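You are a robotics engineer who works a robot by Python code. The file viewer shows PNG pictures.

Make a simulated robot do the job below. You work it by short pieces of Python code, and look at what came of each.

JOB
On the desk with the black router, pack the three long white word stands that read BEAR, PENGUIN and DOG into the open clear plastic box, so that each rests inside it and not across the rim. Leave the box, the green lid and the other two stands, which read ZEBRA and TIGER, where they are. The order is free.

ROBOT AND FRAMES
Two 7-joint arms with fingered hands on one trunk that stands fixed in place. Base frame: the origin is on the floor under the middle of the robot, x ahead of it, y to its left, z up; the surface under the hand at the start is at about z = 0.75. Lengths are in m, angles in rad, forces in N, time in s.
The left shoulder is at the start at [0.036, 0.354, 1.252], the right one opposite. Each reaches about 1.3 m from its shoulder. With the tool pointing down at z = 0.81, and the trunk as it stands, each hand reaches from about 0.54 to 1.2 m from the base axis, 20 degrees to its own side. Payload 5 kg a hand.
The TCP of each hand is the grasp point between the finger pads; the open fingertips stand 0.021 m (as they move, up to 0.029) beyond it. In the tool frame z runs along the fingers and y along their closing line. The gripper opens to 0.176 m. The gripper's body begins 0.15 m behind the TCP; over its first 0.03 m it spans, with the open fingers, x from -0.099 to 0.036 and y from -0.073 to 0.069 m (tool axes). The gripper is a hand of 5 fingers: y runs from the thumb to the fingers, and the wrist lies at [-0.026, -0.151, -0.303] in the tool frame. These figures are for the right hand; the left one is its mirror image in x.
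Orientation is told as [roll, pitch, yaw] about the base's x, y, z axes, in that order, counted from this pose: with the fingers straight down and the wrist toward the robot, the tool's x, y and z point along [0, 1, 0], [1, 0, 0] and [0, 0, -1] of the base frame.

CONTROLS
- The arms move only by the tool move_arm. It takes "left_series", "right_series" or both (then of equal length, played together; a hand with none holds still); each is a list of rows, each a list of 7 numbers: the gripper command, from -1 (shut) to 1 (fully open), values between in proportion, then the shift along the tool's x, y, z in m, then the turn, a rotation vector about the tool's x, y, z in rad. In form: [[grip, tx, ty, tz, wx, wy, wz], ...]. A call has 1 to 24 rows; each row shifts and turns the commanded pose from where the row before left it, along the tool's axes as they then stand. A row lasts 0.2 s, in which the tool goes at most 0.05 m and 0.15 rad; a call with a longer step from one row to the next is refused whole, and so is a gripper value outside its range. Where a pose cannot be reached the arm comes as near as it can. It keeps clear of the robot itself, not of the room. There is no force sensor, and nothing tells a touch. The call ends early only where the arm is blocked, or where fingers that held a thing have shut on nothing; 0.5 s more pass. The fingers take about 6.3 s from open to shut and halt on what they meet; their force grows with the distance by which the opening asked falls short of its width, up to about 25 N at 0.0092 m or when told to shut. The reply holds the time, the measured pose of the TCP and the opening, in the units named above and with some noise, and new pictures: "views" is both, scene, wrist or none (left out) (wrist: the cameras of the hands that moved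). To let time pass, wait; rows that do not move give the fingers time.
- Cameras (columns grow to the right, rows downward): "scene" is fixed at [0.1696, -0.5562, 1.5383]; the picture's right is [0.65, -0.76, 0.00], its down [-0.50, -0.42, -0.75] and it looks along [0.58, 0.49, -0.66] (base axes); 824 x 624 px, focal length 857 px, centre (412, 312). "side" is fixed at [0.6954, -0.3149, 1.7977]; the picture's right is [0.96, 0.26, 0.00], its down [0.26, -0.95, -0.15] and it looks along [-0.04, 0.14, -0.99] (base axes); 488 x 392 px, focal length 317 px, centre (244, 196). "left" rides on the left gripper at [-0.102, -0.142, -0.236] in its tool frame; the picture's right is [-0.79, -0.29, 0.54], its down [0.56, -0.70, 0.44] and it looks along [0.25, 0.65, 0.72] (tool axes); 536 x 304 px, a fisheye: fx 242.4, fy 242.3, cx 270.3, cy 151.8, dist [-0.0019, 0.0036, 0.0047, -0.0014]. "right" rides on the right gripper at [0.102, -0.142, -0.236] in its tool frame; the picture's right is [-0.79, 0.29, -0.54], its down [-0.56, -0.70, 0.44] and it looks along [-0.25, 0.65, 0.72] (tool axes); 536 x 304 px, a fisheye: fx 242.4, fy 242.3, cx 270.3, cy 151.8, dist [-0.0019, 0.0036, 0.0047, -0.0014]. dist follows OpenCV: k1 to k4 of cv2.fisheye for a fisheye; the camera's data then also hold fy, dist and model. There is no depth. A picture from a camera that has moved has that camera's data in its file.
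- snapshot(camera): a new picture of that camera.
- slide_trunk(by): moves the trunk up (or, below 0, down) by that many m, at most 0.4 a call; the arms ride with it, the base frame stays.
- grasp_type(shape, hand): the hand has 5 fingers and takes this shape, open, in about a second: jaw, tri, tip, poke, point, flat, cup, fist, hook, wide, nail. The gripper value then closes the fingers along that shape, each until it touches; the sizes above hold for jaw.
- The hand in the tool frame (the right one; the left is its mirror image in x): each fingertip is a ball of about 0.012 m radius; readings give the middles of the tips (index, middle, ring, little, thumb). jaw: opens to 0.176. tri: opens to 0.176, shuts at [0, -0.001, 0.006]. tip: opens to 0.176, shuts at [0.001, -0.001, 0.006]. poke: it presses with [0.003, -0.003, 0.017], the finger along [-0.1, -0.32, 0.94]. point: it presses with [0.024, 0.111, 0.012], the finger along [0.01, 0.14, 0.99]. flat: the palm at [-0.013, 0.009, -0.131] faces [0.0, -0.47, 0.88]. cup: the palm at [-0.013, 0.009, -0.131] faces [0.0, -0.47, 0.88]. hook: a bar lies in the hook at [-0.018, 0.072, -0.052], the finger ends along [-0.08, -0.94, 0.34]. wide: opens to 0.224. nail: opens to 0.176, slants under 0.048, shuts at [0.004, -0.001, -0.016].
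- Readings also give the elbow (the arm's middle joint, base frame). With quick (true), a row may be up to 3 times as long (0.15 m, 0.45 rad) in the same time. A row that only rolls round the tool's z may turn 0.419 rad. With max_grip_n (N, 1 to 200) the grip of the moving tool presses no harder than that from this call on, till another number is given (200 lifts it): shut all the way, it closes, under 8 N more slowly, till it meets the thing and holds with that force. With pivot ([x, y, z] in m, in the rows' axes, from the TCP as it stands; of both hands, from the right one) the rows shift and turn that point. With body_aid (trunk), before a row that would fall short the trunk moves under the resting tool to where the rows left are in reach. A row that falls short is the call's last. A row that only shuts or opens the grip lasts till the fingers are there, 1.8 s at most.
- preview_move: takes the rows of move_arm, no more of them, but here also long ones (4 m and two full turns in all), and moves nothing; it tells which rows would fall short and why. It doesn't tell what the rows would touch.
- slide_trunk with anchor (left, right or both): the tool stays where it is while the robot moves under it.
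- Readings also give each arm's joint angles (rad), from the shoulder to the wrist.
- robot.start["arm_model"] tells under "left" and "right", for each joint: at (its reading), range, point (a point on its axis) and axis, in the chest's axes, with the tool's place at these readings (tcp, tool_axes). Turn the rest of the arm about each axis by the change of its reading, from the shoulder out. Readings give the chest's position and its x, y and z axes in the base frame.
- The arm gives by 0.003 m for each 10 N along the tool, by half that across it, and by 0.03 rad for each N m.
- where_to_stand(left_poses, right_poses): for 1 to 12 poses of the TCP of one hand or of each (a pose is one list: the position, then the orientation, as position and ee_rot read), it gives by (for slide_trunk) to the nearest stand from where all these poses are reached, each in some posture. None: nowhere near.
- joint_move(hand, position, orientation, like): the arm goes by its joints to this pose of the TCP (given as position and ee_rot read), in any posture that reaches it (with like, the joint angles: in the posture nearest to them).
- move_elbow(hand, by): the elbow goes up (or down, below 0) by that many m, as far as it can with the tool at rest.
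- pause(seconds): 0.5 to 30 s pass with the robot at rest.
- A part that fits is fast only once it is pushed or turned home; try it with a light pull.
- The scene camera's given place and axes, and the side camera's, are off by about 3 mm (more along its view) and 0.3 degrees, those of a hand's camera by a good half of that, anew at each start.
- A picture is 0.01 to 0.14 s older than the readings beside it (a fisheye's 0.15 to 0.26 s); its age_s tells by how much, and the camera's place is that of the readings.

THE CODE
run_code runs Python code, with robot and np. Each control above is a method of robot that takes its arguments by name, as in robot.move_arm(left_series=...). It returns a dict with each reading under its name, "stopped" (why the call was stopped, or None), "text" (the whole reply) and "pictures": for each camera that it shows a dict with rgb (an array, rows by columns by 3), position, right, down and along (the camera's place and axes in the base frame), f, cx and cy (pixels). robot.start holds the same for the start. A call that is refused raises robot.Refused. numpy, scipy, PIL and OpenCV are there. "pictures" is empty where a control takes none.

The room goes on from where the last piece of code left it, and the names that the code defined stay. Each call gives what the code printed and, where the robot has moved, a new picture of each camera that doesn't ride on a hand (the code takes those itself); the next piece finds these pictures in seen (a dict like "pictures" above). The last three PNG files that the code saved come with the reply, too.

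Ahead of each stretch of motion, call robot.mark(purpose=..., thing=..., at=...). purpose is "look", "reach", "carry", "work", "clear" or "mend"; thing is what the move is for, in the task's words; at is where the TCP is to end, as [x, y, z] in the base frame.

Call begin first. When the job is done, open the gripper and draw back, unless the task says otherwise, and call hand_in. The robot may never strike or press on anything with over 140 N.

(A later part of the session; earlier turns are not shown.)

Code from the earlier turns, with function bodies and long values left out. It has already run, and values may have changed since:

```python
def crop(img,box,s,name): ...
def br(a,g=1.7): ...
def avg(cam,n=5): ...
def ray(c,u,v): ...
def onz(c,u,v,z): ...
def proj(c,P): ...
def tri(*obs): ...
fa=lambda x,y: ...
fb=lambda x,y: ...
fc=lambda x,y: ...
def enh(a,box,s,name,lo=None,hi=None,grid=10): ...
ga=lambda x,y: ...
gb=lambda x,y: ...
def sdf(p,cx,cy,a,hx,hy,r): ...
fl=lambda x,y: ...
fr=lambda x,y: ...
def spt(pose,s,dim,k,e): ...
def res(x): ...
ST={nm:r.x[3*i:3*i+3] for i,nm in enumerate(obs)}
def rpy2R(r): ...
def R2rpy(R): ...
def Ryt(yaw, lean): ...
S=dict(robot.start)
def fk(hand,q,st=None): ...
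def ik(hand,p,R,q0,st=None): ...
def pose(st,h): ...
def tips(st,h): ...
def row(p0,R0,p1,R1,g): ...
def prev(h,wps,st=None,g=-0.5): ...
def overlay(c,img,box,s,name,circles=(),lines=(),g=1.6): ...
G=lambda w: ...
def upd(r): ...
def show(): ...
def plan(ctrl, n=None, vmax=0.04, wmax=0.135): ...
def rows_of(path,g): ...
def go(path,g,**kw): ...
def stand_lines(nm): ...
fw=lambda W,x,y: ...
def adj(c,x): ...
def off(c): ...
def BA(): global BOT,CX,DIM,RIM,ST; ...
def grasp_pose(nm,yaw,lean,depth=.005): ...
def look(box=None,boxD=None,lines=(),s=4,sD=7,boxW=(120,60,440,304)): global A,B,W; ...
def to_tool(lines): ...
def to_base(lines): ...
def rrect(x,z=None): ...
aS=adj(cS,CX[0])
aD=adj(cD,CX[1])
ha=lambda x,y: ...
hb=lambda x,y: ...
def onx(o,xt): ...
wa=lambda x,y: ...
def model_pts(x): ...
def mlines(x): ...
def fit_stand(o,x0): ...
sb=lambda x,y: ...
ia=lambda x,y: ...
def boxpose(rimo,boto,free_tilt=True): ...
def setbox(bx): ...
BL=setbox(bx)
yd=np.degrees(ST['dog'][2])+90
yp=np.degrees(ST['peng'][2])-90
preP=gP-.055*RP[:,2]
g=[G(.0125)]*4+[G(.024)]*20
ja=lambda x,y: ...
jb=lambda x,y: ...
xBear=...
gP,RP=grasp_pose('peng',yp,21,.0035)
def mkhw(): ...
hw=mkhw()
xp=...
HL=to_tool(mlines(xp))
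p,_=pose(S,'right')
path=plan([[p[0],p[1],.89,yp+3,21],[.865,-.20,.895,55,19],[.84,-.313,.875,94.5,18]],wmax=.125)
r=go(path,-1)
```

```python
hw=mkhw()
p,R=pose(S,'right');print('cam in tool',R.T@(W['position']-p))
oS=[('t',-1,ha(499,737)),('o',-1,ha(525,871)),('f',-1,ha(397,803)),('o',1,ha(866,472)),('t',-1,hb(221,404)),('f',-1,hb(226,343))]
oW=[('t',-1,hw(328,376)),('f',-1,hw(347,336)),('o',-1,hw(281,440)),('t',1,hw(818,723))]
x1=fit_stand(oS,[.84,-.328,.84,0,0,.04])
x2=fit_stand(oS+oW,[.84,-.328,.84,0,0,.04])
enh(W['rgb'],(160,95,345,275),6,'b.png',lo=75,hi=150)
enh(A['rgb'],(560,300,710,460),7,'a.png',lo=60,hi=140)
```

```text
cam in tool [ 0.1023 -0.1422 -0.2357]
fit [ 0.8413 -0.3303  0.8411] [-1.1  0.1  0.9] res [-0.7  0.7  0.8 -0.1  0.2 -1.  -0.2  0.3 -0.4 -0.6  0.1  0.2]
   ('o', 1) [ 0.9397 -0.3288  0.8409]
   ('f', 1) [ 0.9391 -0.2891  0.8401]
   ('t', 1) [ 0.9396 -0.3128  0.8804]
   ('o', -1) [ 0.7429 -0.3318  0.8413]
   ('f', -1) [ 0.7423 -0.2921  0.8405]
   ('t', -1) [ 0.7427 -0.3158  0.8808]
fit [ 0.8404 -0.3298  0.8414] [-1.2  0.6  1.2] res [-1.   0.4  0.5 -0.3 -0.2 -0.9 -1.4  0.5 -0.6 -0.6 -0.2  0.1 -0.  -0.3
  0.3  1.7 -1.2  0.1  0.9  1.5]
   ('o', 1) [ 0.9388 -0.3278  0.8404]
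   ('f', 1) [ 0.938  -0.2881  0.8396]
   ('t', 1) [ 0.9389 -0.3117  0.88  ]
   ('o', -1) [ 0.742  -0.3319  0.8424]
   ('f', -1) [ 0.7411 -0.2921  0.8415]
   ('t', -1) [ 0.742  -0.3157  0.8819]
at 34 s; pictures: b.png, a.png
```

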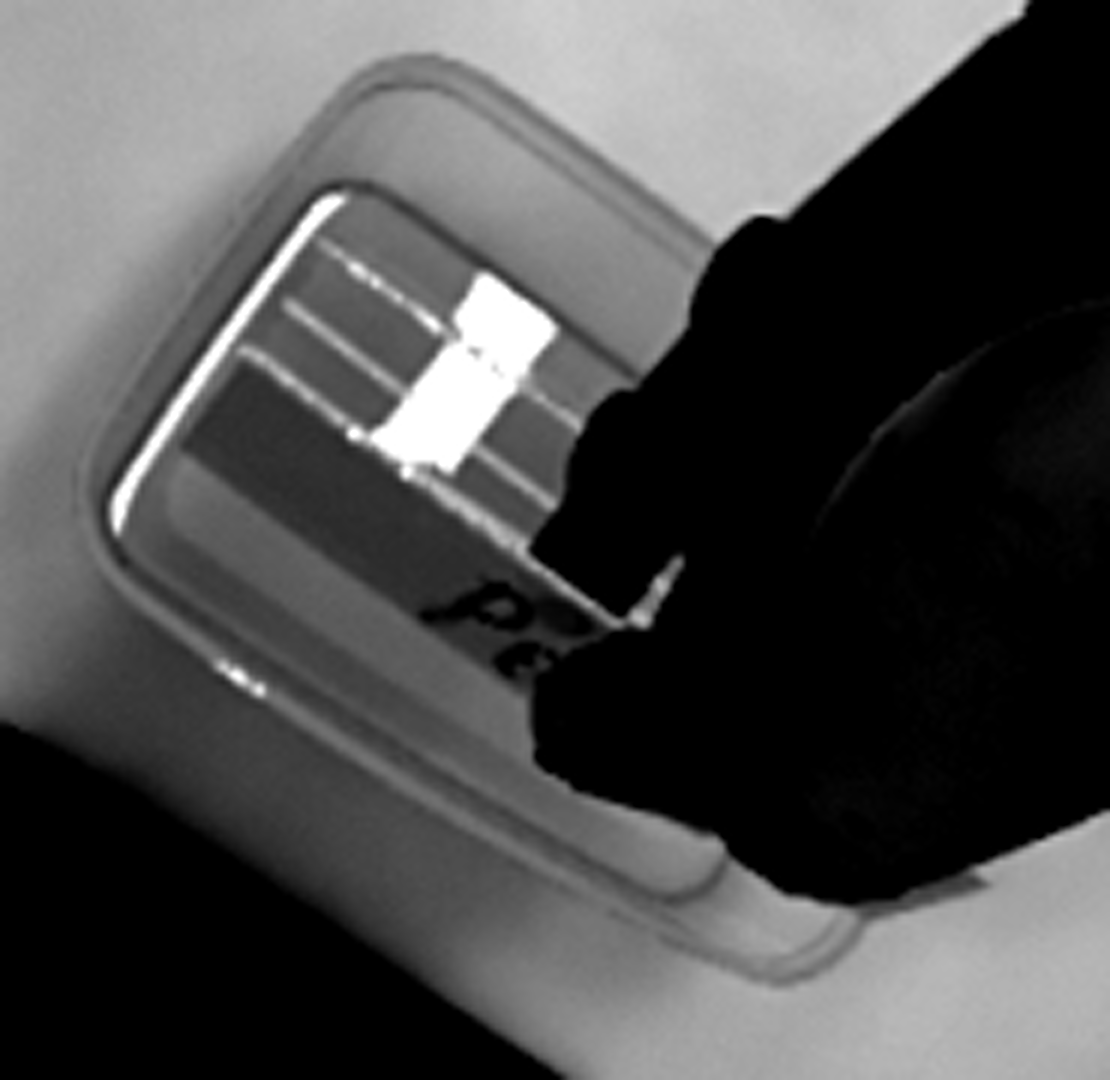

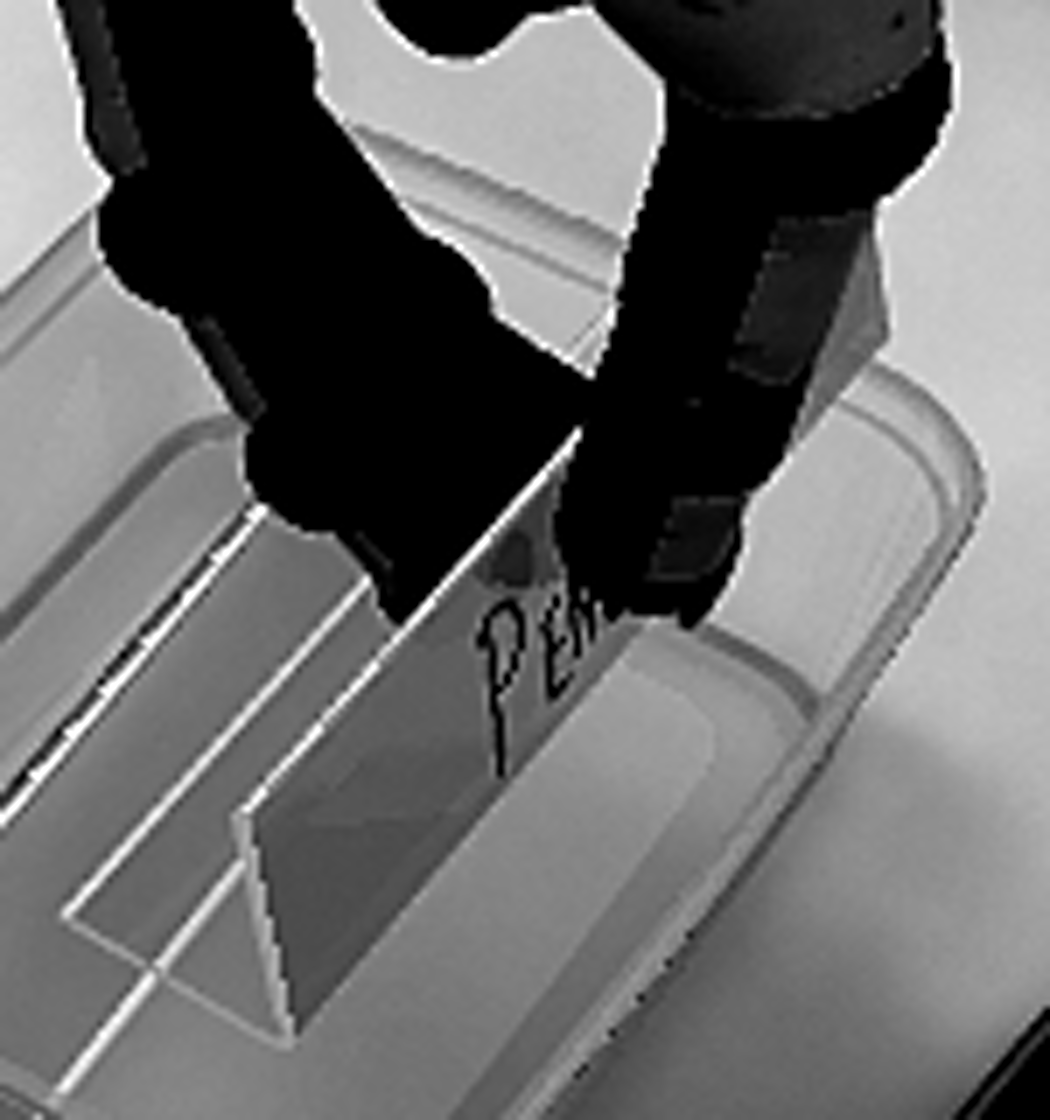

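```python
HL=to_tool(mlines(x2))
r=go(plan([[.8388,-.3165,.835,95.6,16.3],[.8388,-.3177,.7965,95.7,16]],n=7),-1)
if r: look((470,270,750,520),None,to_base(HL)+BL+mlines(xBear))
```

```text
t 35.7 stopped None p [ 0.8403 -0.3159  0.7949] rpy [ 0.2 16.4 95.5] w 0.0
 tips [[0.0156, 0.0114, 0.007], [-0.0157, 0.0085, 0.007], [-0.0438, -0.0081, -0.1156], [-0.065, -0.0093, -0.1231], [-0.0002, -0.0138, 0.0047]] 
 q [1.508, 0.611, -1.581, 1.23, 1.815, -1.274, -1.108] elbow [0.4648, -0.6101, 1.1965] chest [0.0346, -0.0012, 1.2514]
at 36 s; pictures: scene, side, a.png, c.png
```

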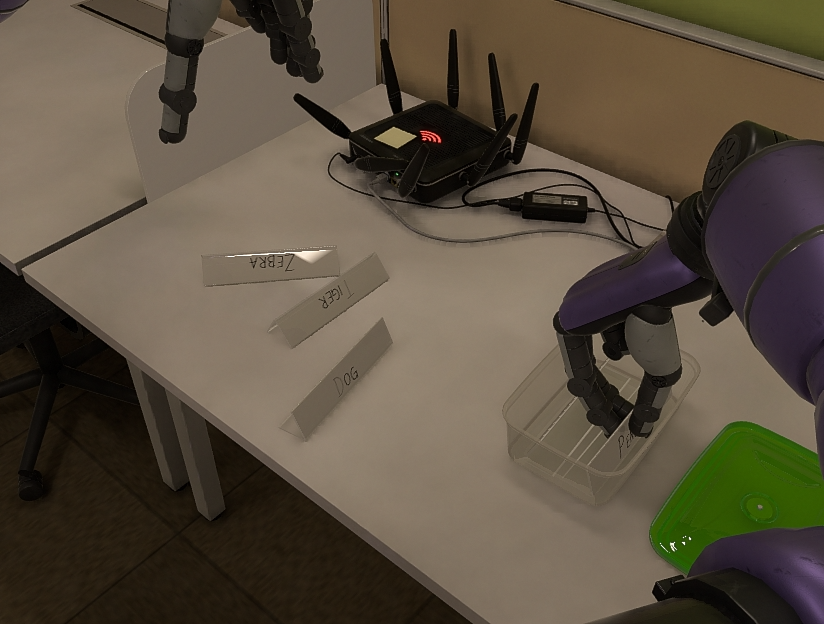

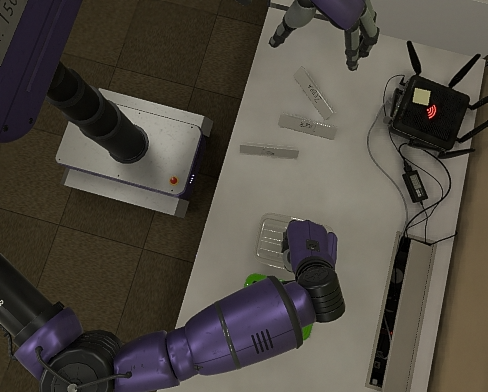

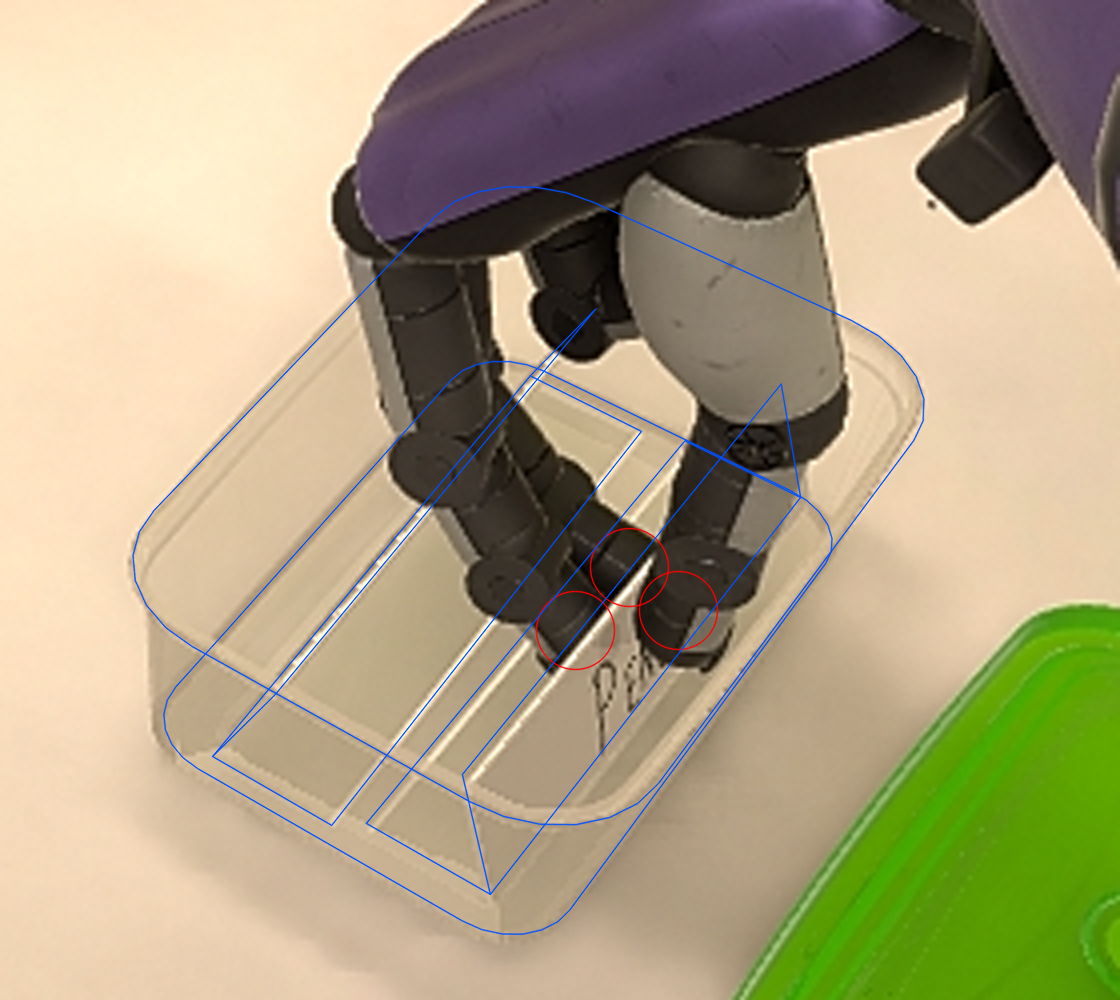

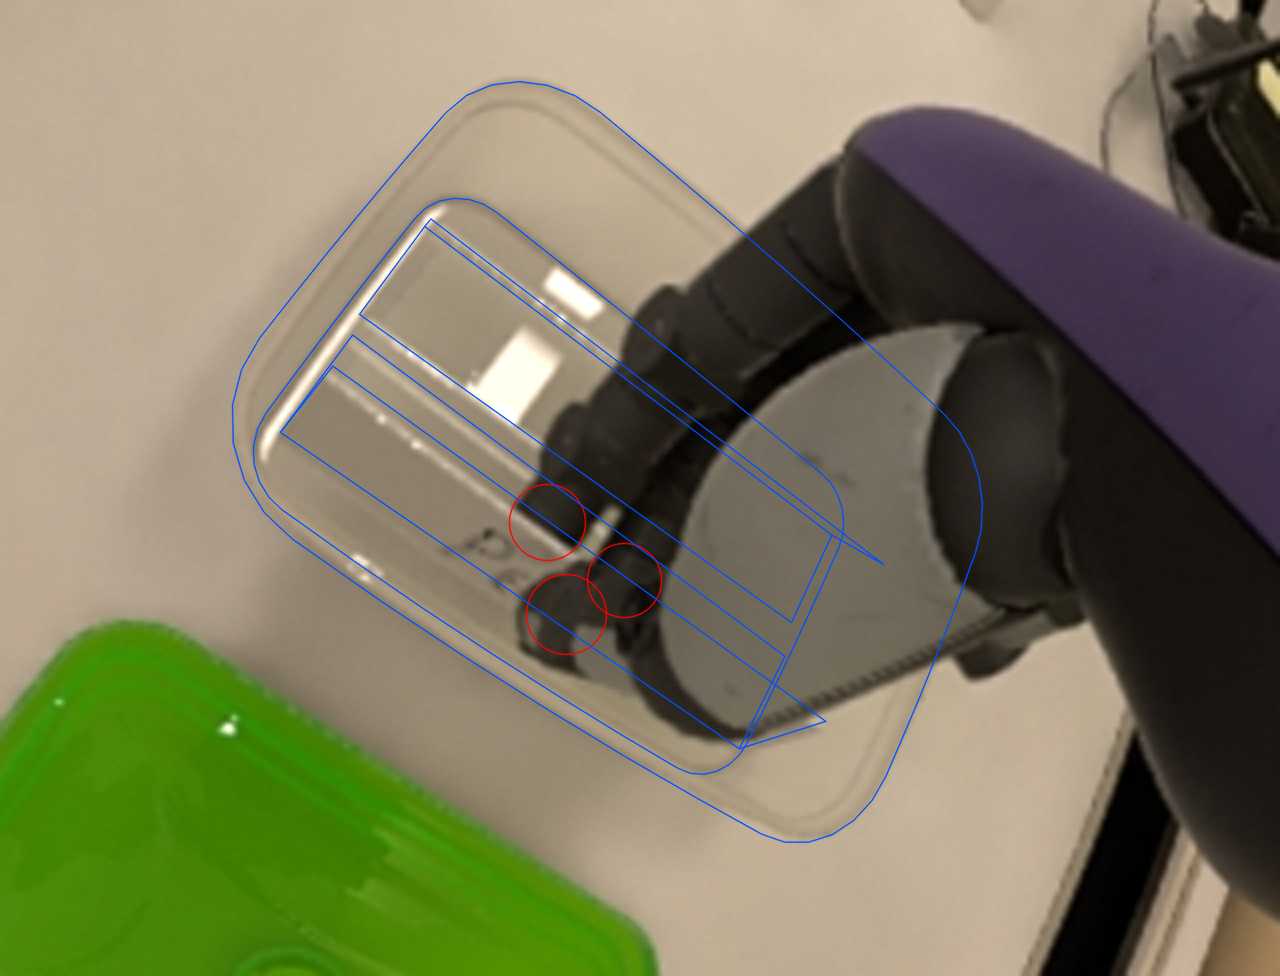

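```python
robot.mark(purpose='clear',thing='PENGUIN word stand',at=[0.838,-0.295,0.875])
r=upd(robot.move_arm(right_series=[[G(.008),0,0,0,0,0,0]]));show()
look((470,270,750,520),None,BL)
```

```text
t 37.0 stopped None p [ 0.8402 -0.3156  0.7949] rpy [ 0.1 16.3 95.5] w 0.0063
 tips [[0.0151, 0.0157, 0.0076], [-0.0151, 0.014, 0.0065], [-0.0436, -0.0084, -0.1147], [-0.0662, -0.0098, -0.1218], [-0.0001, -0.0178, 0.0039]] 
 q [1.506, 0.613, -1.58, 1.232, 1.815, -1.272, -1.108] elbow [0.4637, -0.6107, 1.1972] chest [0.0345, -0.001, 1.2514]
at 37 s; pictures: scene, side, a.png, c.png
```

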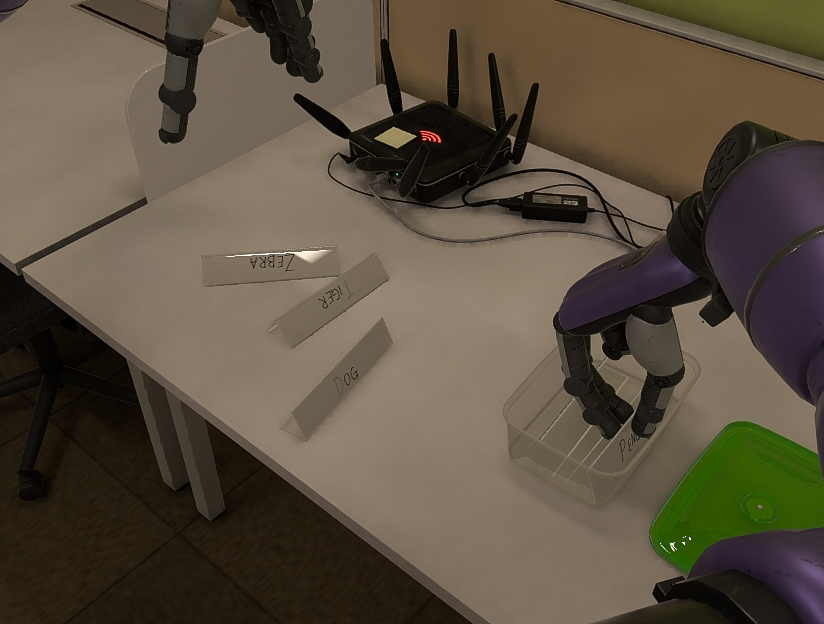

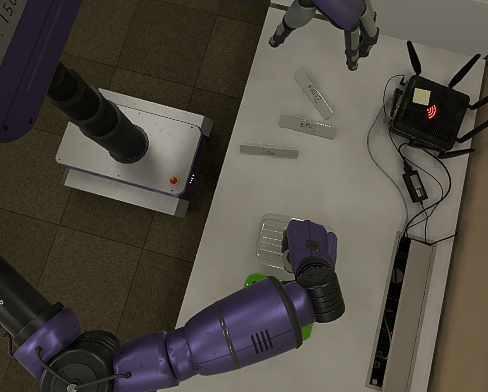

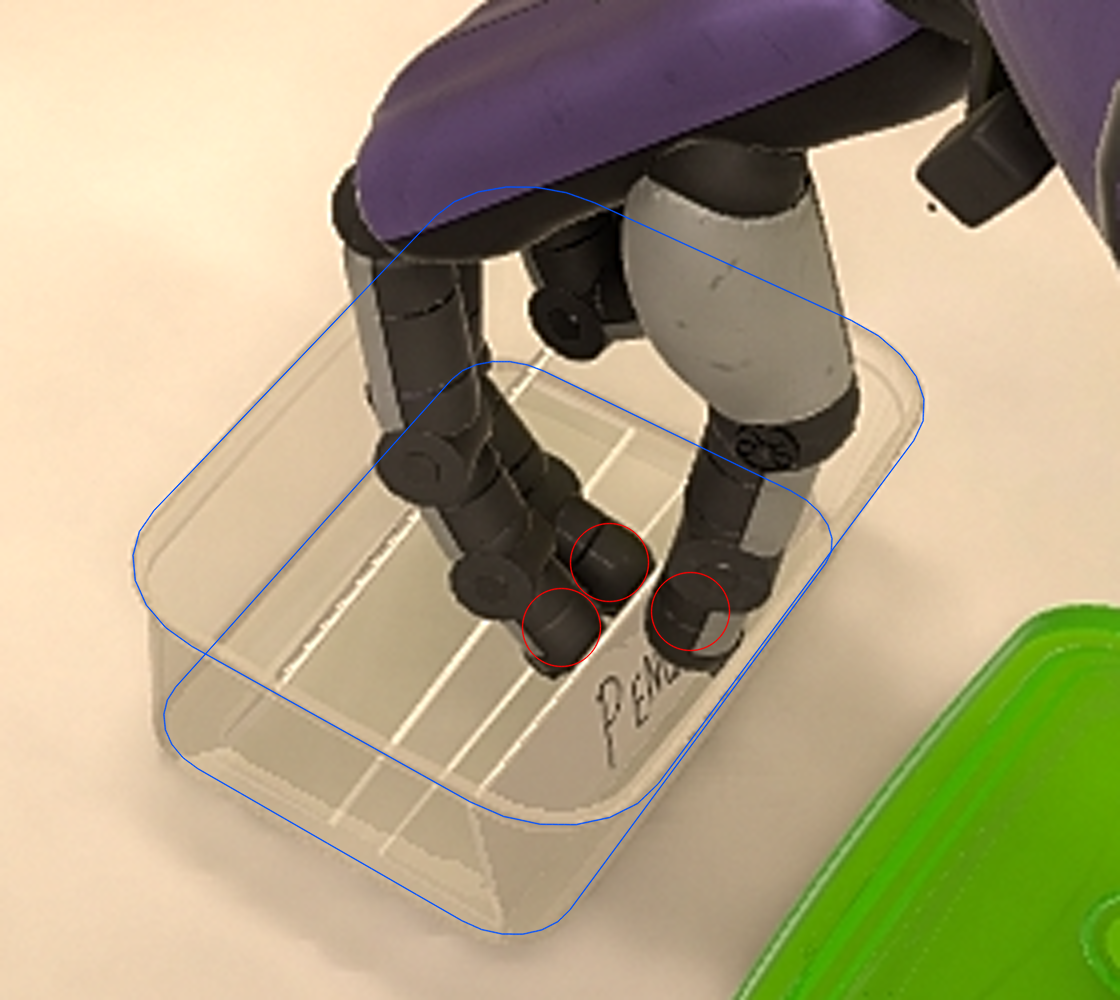

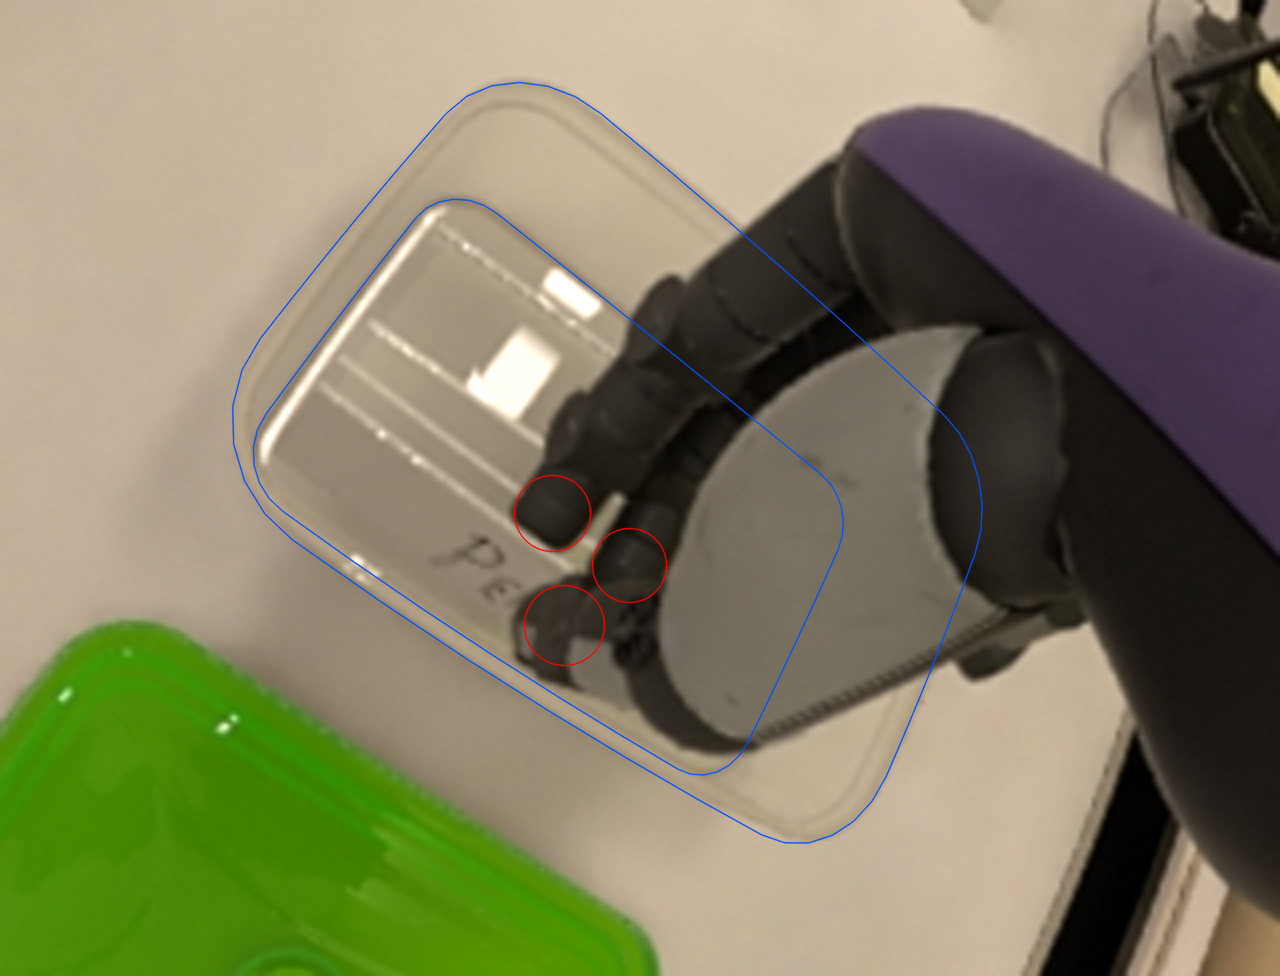

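```python
gD,RD=grasp_pose('dog',yd,21,.002)
preD=gD-.055*RD[:,2]
p,_=pose(S,'right')
path=plan([[p[0],p[1]+.008,p[2]+.04,95.5,16.3],[p[0]-.005,p[1]+.025,.885,96,17],[preD[0]+.01,preD[1]-.005,.895,yd,21],[*preD,yd,21]],n=17)
for q,Q in path: print(q,np.degrees(R2rpy(Q)).round(1))
robot.mark(purpose='reach',thing='DOG word stand',at=list(map(float,gD)))
r=go(path,[G(.008)]*4+[G(.024)]*13)
look((260,230,730,520),(225,120,350,290),stand_lines('dog')+BL,s=3,sD=6)
```

```text
[ 0.8401 -0.3132  0.8065] [ 0.1 16.3 95.5]
[ 0.8396 -0.3079  0.8295] [ 0.  16.4 95.5]
[ 0.8379 -0.2998  0.8578] [ 0.  16.6 95.7]
[ 0.8293 -0.2784  0.874 ] [-0.  17.  96.1]
[ 0.8179 -0.252   0.8804] [-0.  17.4 96.4]
[ 0.8062 -0.2252  0.8842] [ 0.  17.8 96.7]
[ 0.7944 -0.1982  0.8867] [ 0.  18.2 97. ]
[ 0.7825 -0.1713  0.8885] [ 0.  18.5 97.3]
[ 0.7706 -0.1443  0.8897] [ 0.  18.9 97.6]
[ 0.7587 -0.1173  0.8904] [-0.  19.2 97.9]
[ 0.7466 -0.0904  0.8901] [-0.  19.6 98.2]
[ 0.7344 -0.0636  0.8884] [ 0.  19.9 98.5]
[ 0.7221 -0.0371  0.8846] [ 0.  20.3 98.8]
[ 0.7096 -0.0113  0.8776] [ 0.  20.6 99.1]
[0.6974 0.0118 0.8642] [ 0.  20.9 99.3]
[0.6907 0.0222 0.8491] [ 0.  21.  99.4]
[0.6884 0.0242 0.8398] [-0.  21.  99.5]
t 40.9 stopped None p [0.6891 0.0246 0.8416] rpy [-0.1 20.9 99.4] w 0.0237
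 tips [[0.0146, 0.0244, 0.0075], [-0.0153, 0.0239, 0.0072], [-0.0439, -0.0117, -0.0963], [-0.0631, -0.015, -0.1073], [0.0003, -0.0257, 0.0049]] 
 q [1.602, 0.225, -1.656, 1.489, 1.663, -1.222, -0.496] elbow [0.5302, -0.4284, 1.2302] chest [0.0343, 0.0003, 1.2531]
at 41 s; pictures: scene, side, a.png, b.png, c.png
```

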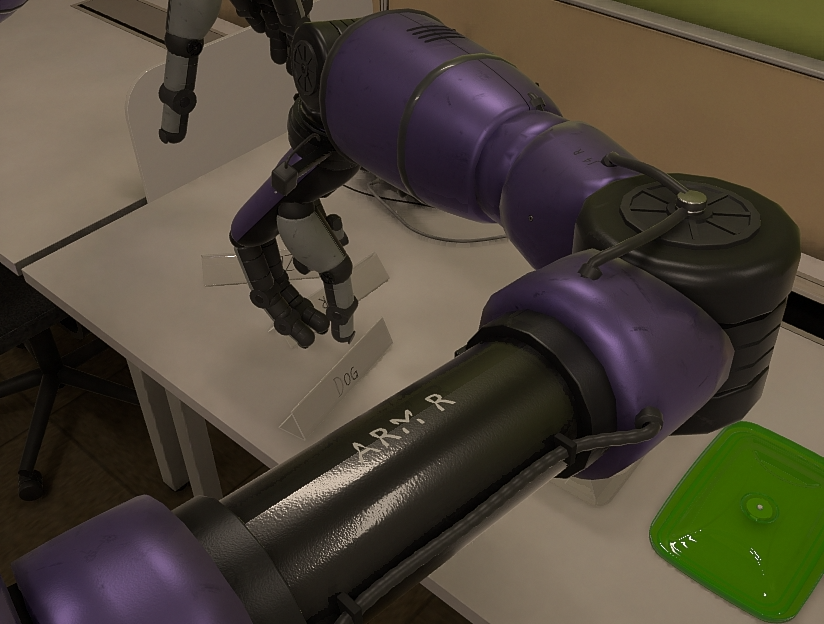

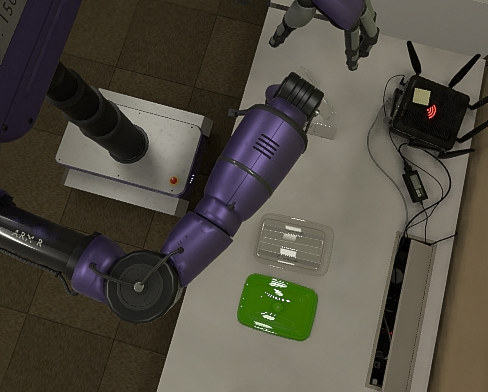

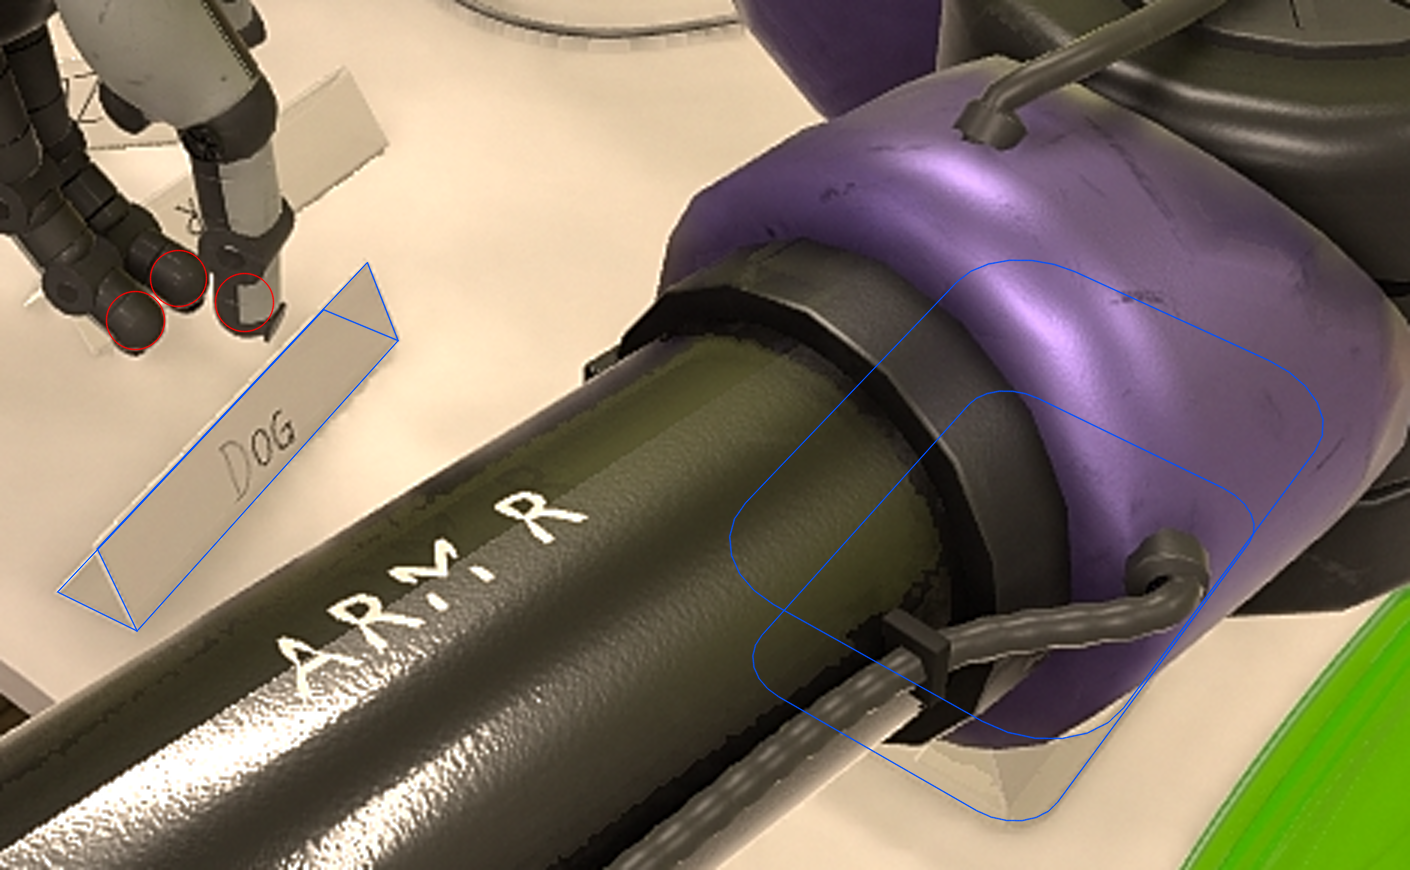

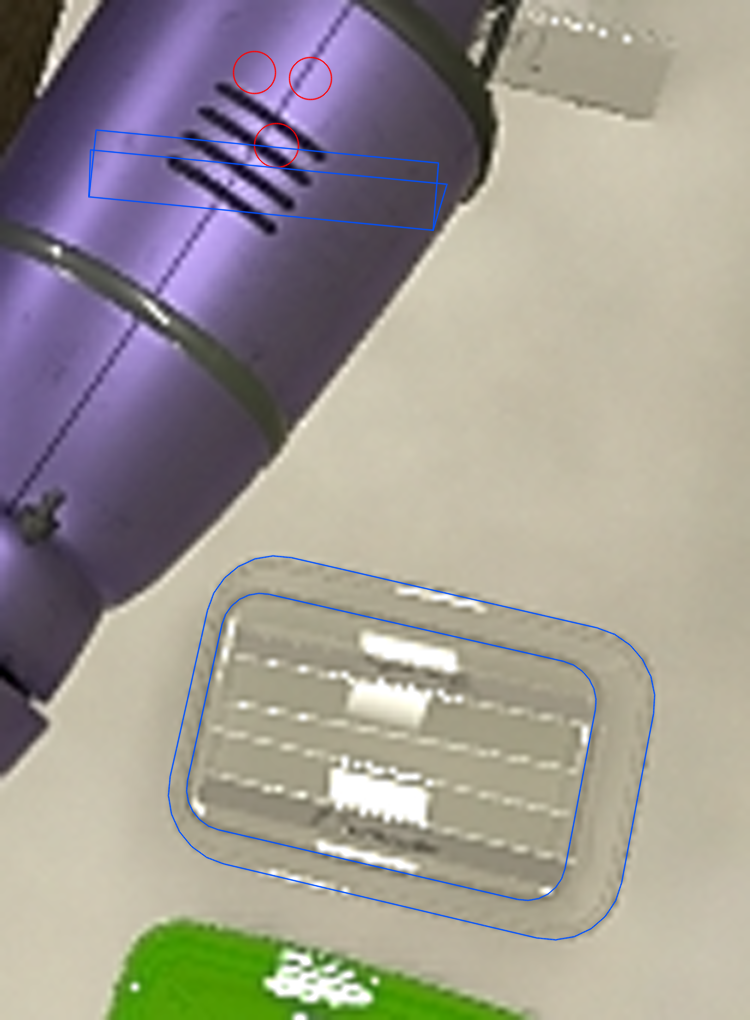

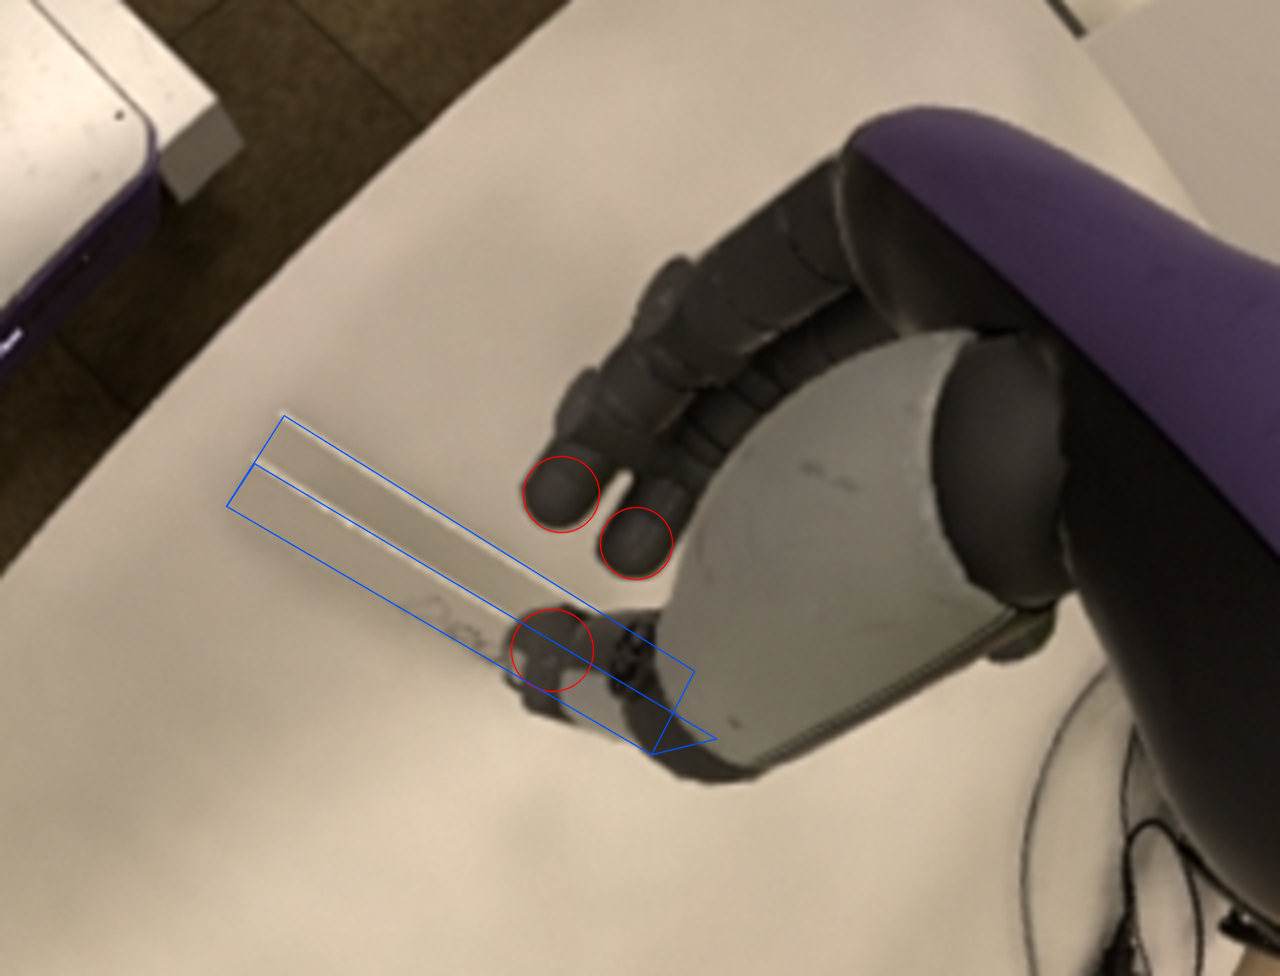

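```python
kb=lambda x,y:(aD,225+x/6,120+y/6)
for nm,pts,z in(('bear top',[(243,657),(570,720)],.795),('bear foot',[(243,704),(562,766)],.756),('peng foot',[(220,729),(558,811)],.756),('peng top',[(225,777),(570,861)],.795)):
    print(nm,[onz(*kb(*q),z) for q in pts])
go(plan([[*gD,yd,21]],n=5),G(.018))
r=upd(robot.move_arm(right_series=[[-1,0,0,0,0,0,0]],max_grip_n=12));show()
look((230,280,430,460),None,stand_lines('dog'),s=5)
```

```text
bear top [array([ 0.7461, -0.2588,  0.795 ]), array([ 0.9199, -0.2456,  0.795 ])]
bear foot [array([ 0.7545, -0.2814,  0.756 ]), array([ 0.93  , -0.2681,  0.756 ])]
peng foot [array([ 0.7458, -0.2977,  0.756 ]), array([ 0.9335, -0.2921,  0.756 ])]
peng top [array([ 0.7529, -0.3217,  0.795 ]), array([ 0.9365, -0.3161,  0.795 ])]
t 42.4 stopped None p [0.6897 0.0033 0.7889] rpy [  0.2  20.9 100. ] w 0.0172
 tips [[0.0146, 0.0212, 0.0072], [-0.0155, 0.0212, 0.0068], [-0.0439, -0.0117, -0.0963], [-0.0638, -0.0145, -0.108], [0.0, -0.0234, 0.0056]] 
 q [1.548, 0.257, -1.689, 1.491, 1.632, -1.175, -0.538] elbow [0.5242, -0.4444, 1.2051] chest [0.0343, 0.0003, 1.2531]
t 44.1 stopped None p [0.6898 0.0033 0.7891] rpy [  0.2  20.9 100. ] w 0.0
 tips [[0.0149, 0.0131, 0.0077], [-0.0152, 0.0117, 0.0063], [-0.0432, -0.0121, -0.1079], [-0.0627, -0.0119, -0.1182], [0.0014, -0.0121, 0.0053]] 
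 q [1.55, 0.257, -1.689, 1.491, 1.632, -1.175, -0.538] elbow [0.5242, -0.4444, 1.2051] chest [0.0343, 0.0003, 1.2531]
at 44 s; pictures: scene, side, a.png, c.png
```

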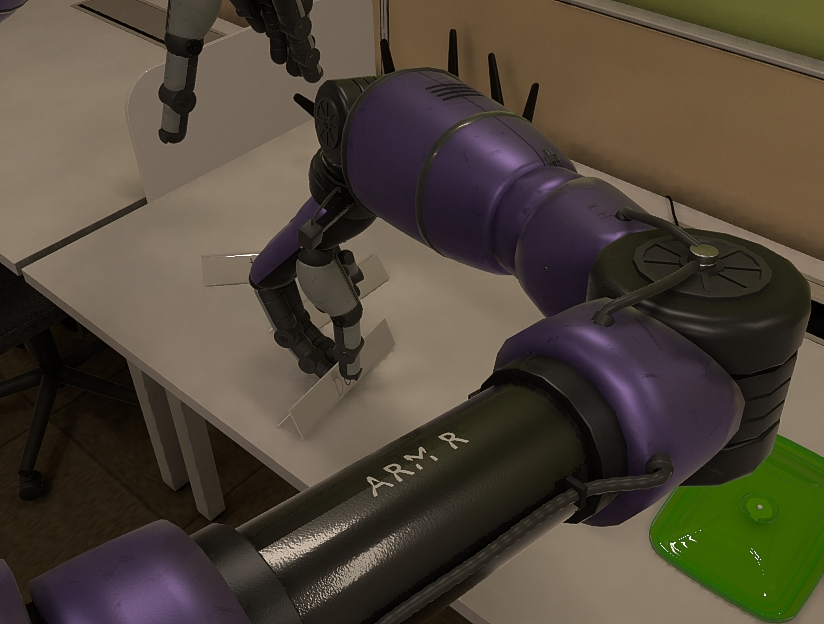

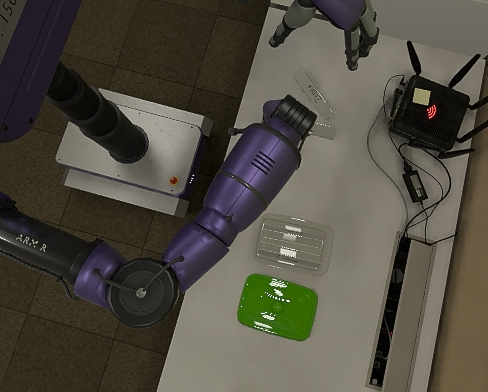

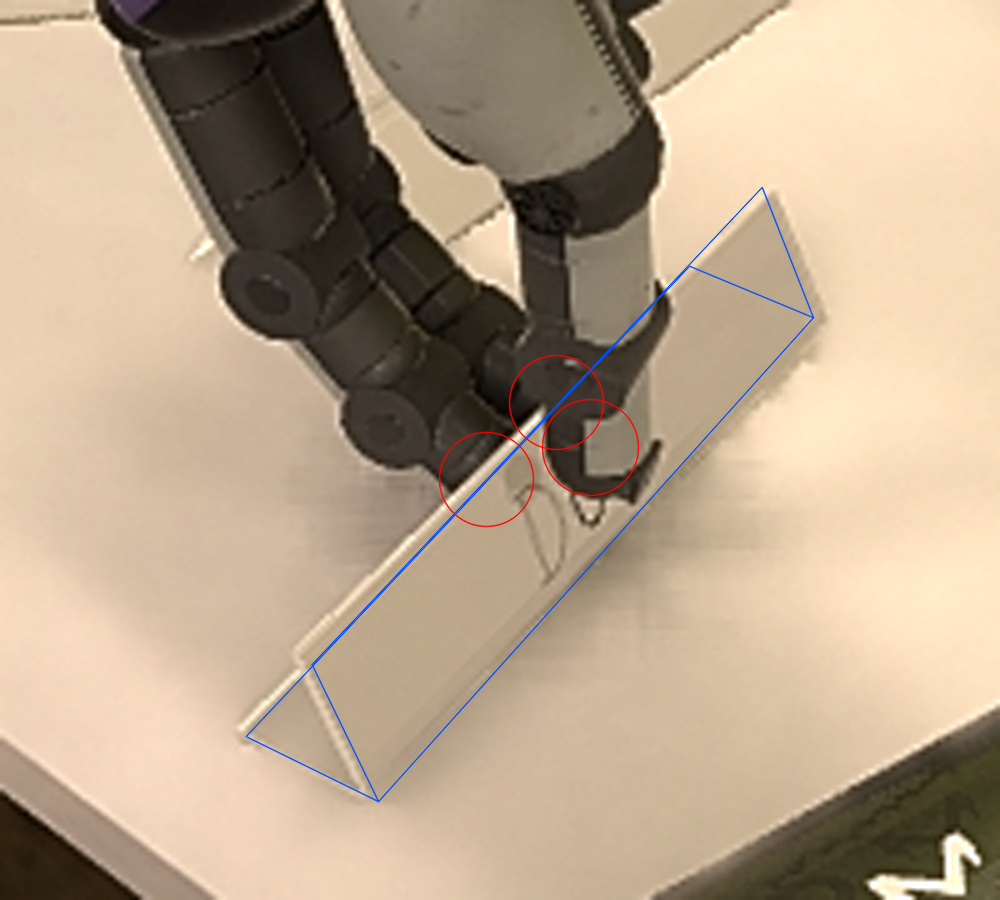

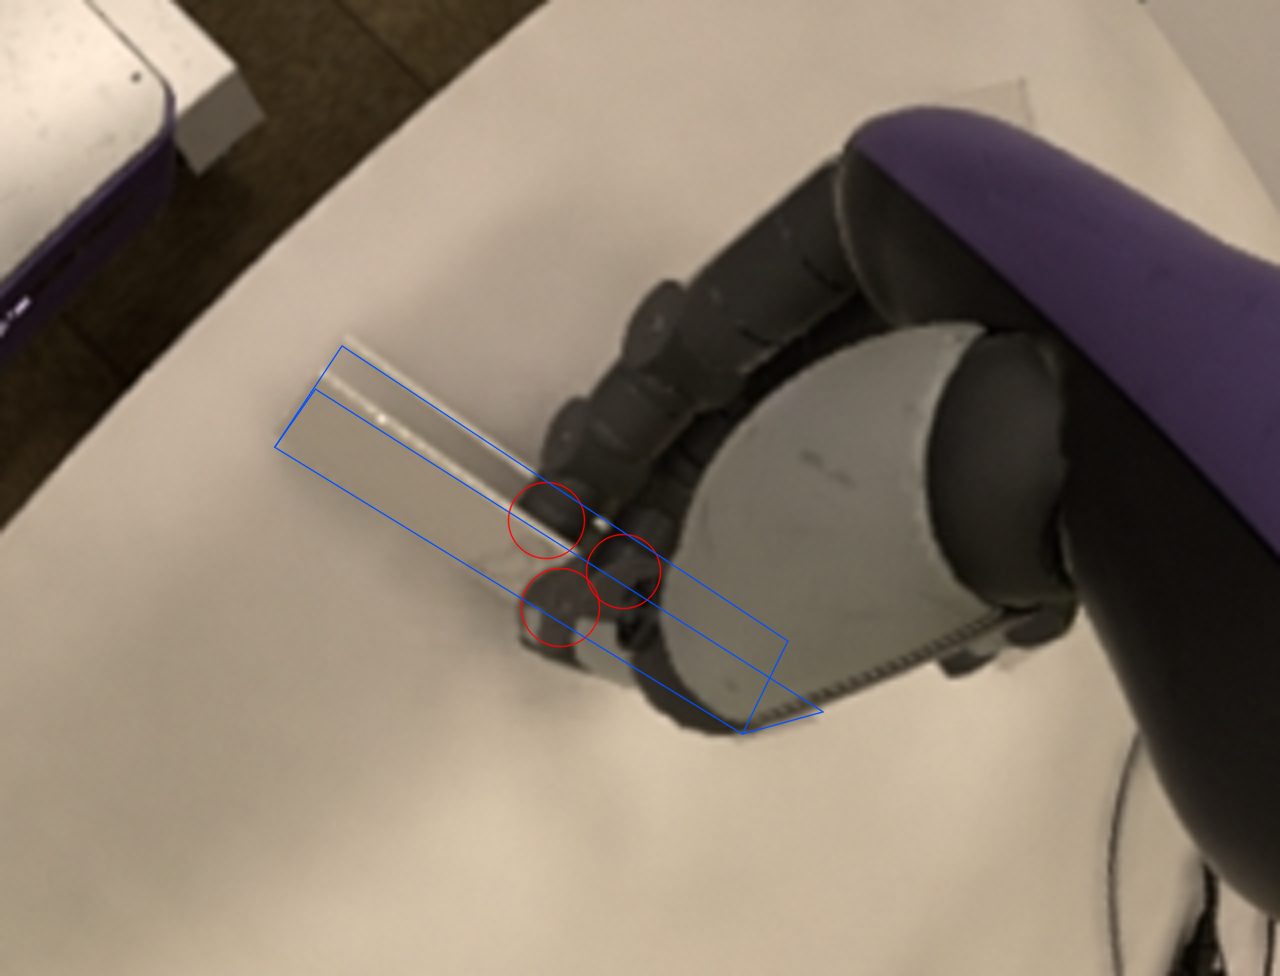

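```python
hw=mkhw();la=lambda x,y:(aS,230+x/5,280+y/5)
xd=fit_stand([('t',-1,hw(321,371)),('f',-1,hw(344,336)),('t',-1,la(297,657)),('t',1,la(773,190)),('o',1,la(828,320)),('o',-1,la(365,797)),('f',-1,la(240,733))],[*ST['dog'][:2],.751,0,0,ST['dog'][2]])
HL=to_tool(mlines(xd));print(np.array(HL[1]))
p,_=pose(S,'right')
robot.mark(purpose='carry',thing='DOG word stand',at=[0.838,-0.29,0.803])
path=plan([[p[0],p[1]-.005,.89,100,20],[.80,-.22,.897,96.5,6],[.837,-.295,.878,95.3,1]],n=17)
for q,Q in path[:8]: print(q,np.degrees(R2rpy(Q)).round(1))
r=go(path,-1)
if r: look((470,230,750,520),(230,190,350,300),to_base(HL)+BL)
```

```text
fit [ 0.6924 -0.0127  0.7538] [-2.6 -0.2  7. ] res [-0.3  0.5  0.3  0.8 -0.7 -0.1 -0.2 -0.2  0.   0.3 -0.  -0.1 -0.5 -0.2]
   ('o', 1) [ 0.7901 -0.0007  0.7542]
   ('f', 1) [0.7853 0.0388 0.7523]
   ('t', 1) [0.7879 0.0163 0.7933]
   ('o', -1) [ 0.5947 -0.0247  0.7534]
   ('f', -1) [0.5899 0.0147 0.7516]
   ('t', -1) [ 0.5925 -0.0078  0.7925]
[[-0.0982 -0.0076  0.04  ]
 [-0.1003  0.0302  0.0275]
 [ 0.0964  0.0401  0.0252]
 [ 0.0984  0.0024  0.0376]]
[0.69   0.0025 0.7994] [  0.2  20.7 100. ]
[ 0.6913 -0.0012  0.8196] [  0.1  20.4 100. ]
[ 0.6953 -0.0103  0.8433] [ 0.1 19.7 99.8]
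[ 0.7023 -0.0251  0.8631] [ 0.  18.6 99.6]
[ 0.7116 -0.0443  0.8775] [ 0.  17.3 99.3]
[ 0.7223 -0.0659  0.8866] [ 0.  15.9 99. ]
[ 0.7336 -0.0885  0.8916] [ 0.  14.4 98.6]
[ 0.7452 -0.1114  0.8935] [ 0.  13.  98.2]
t 48.7 stopped None p [ 0.8333 -0.2935  0.8792] rpy [-0.1  1.3 95.2] w 0.0
 tips [[0.0149, 0.0131, 0.0077], [-0.0148, 0.0113, 0.0068], [-0.0432, -0.0079, -0.1135], [-0.0646, -0.0093, -0.1242], [0.0014, -0.0121, 0.0053]] 
 q [1.496, 0.684, -1.436, 1.236, 2.019, -1.307, -1.199] elbow [0.443, -0.6434, 1.198] chest [0.0345, 0.0007, 1.2516]
at 49 s; pictures: scene, side, a.png, b.png, c.png
```

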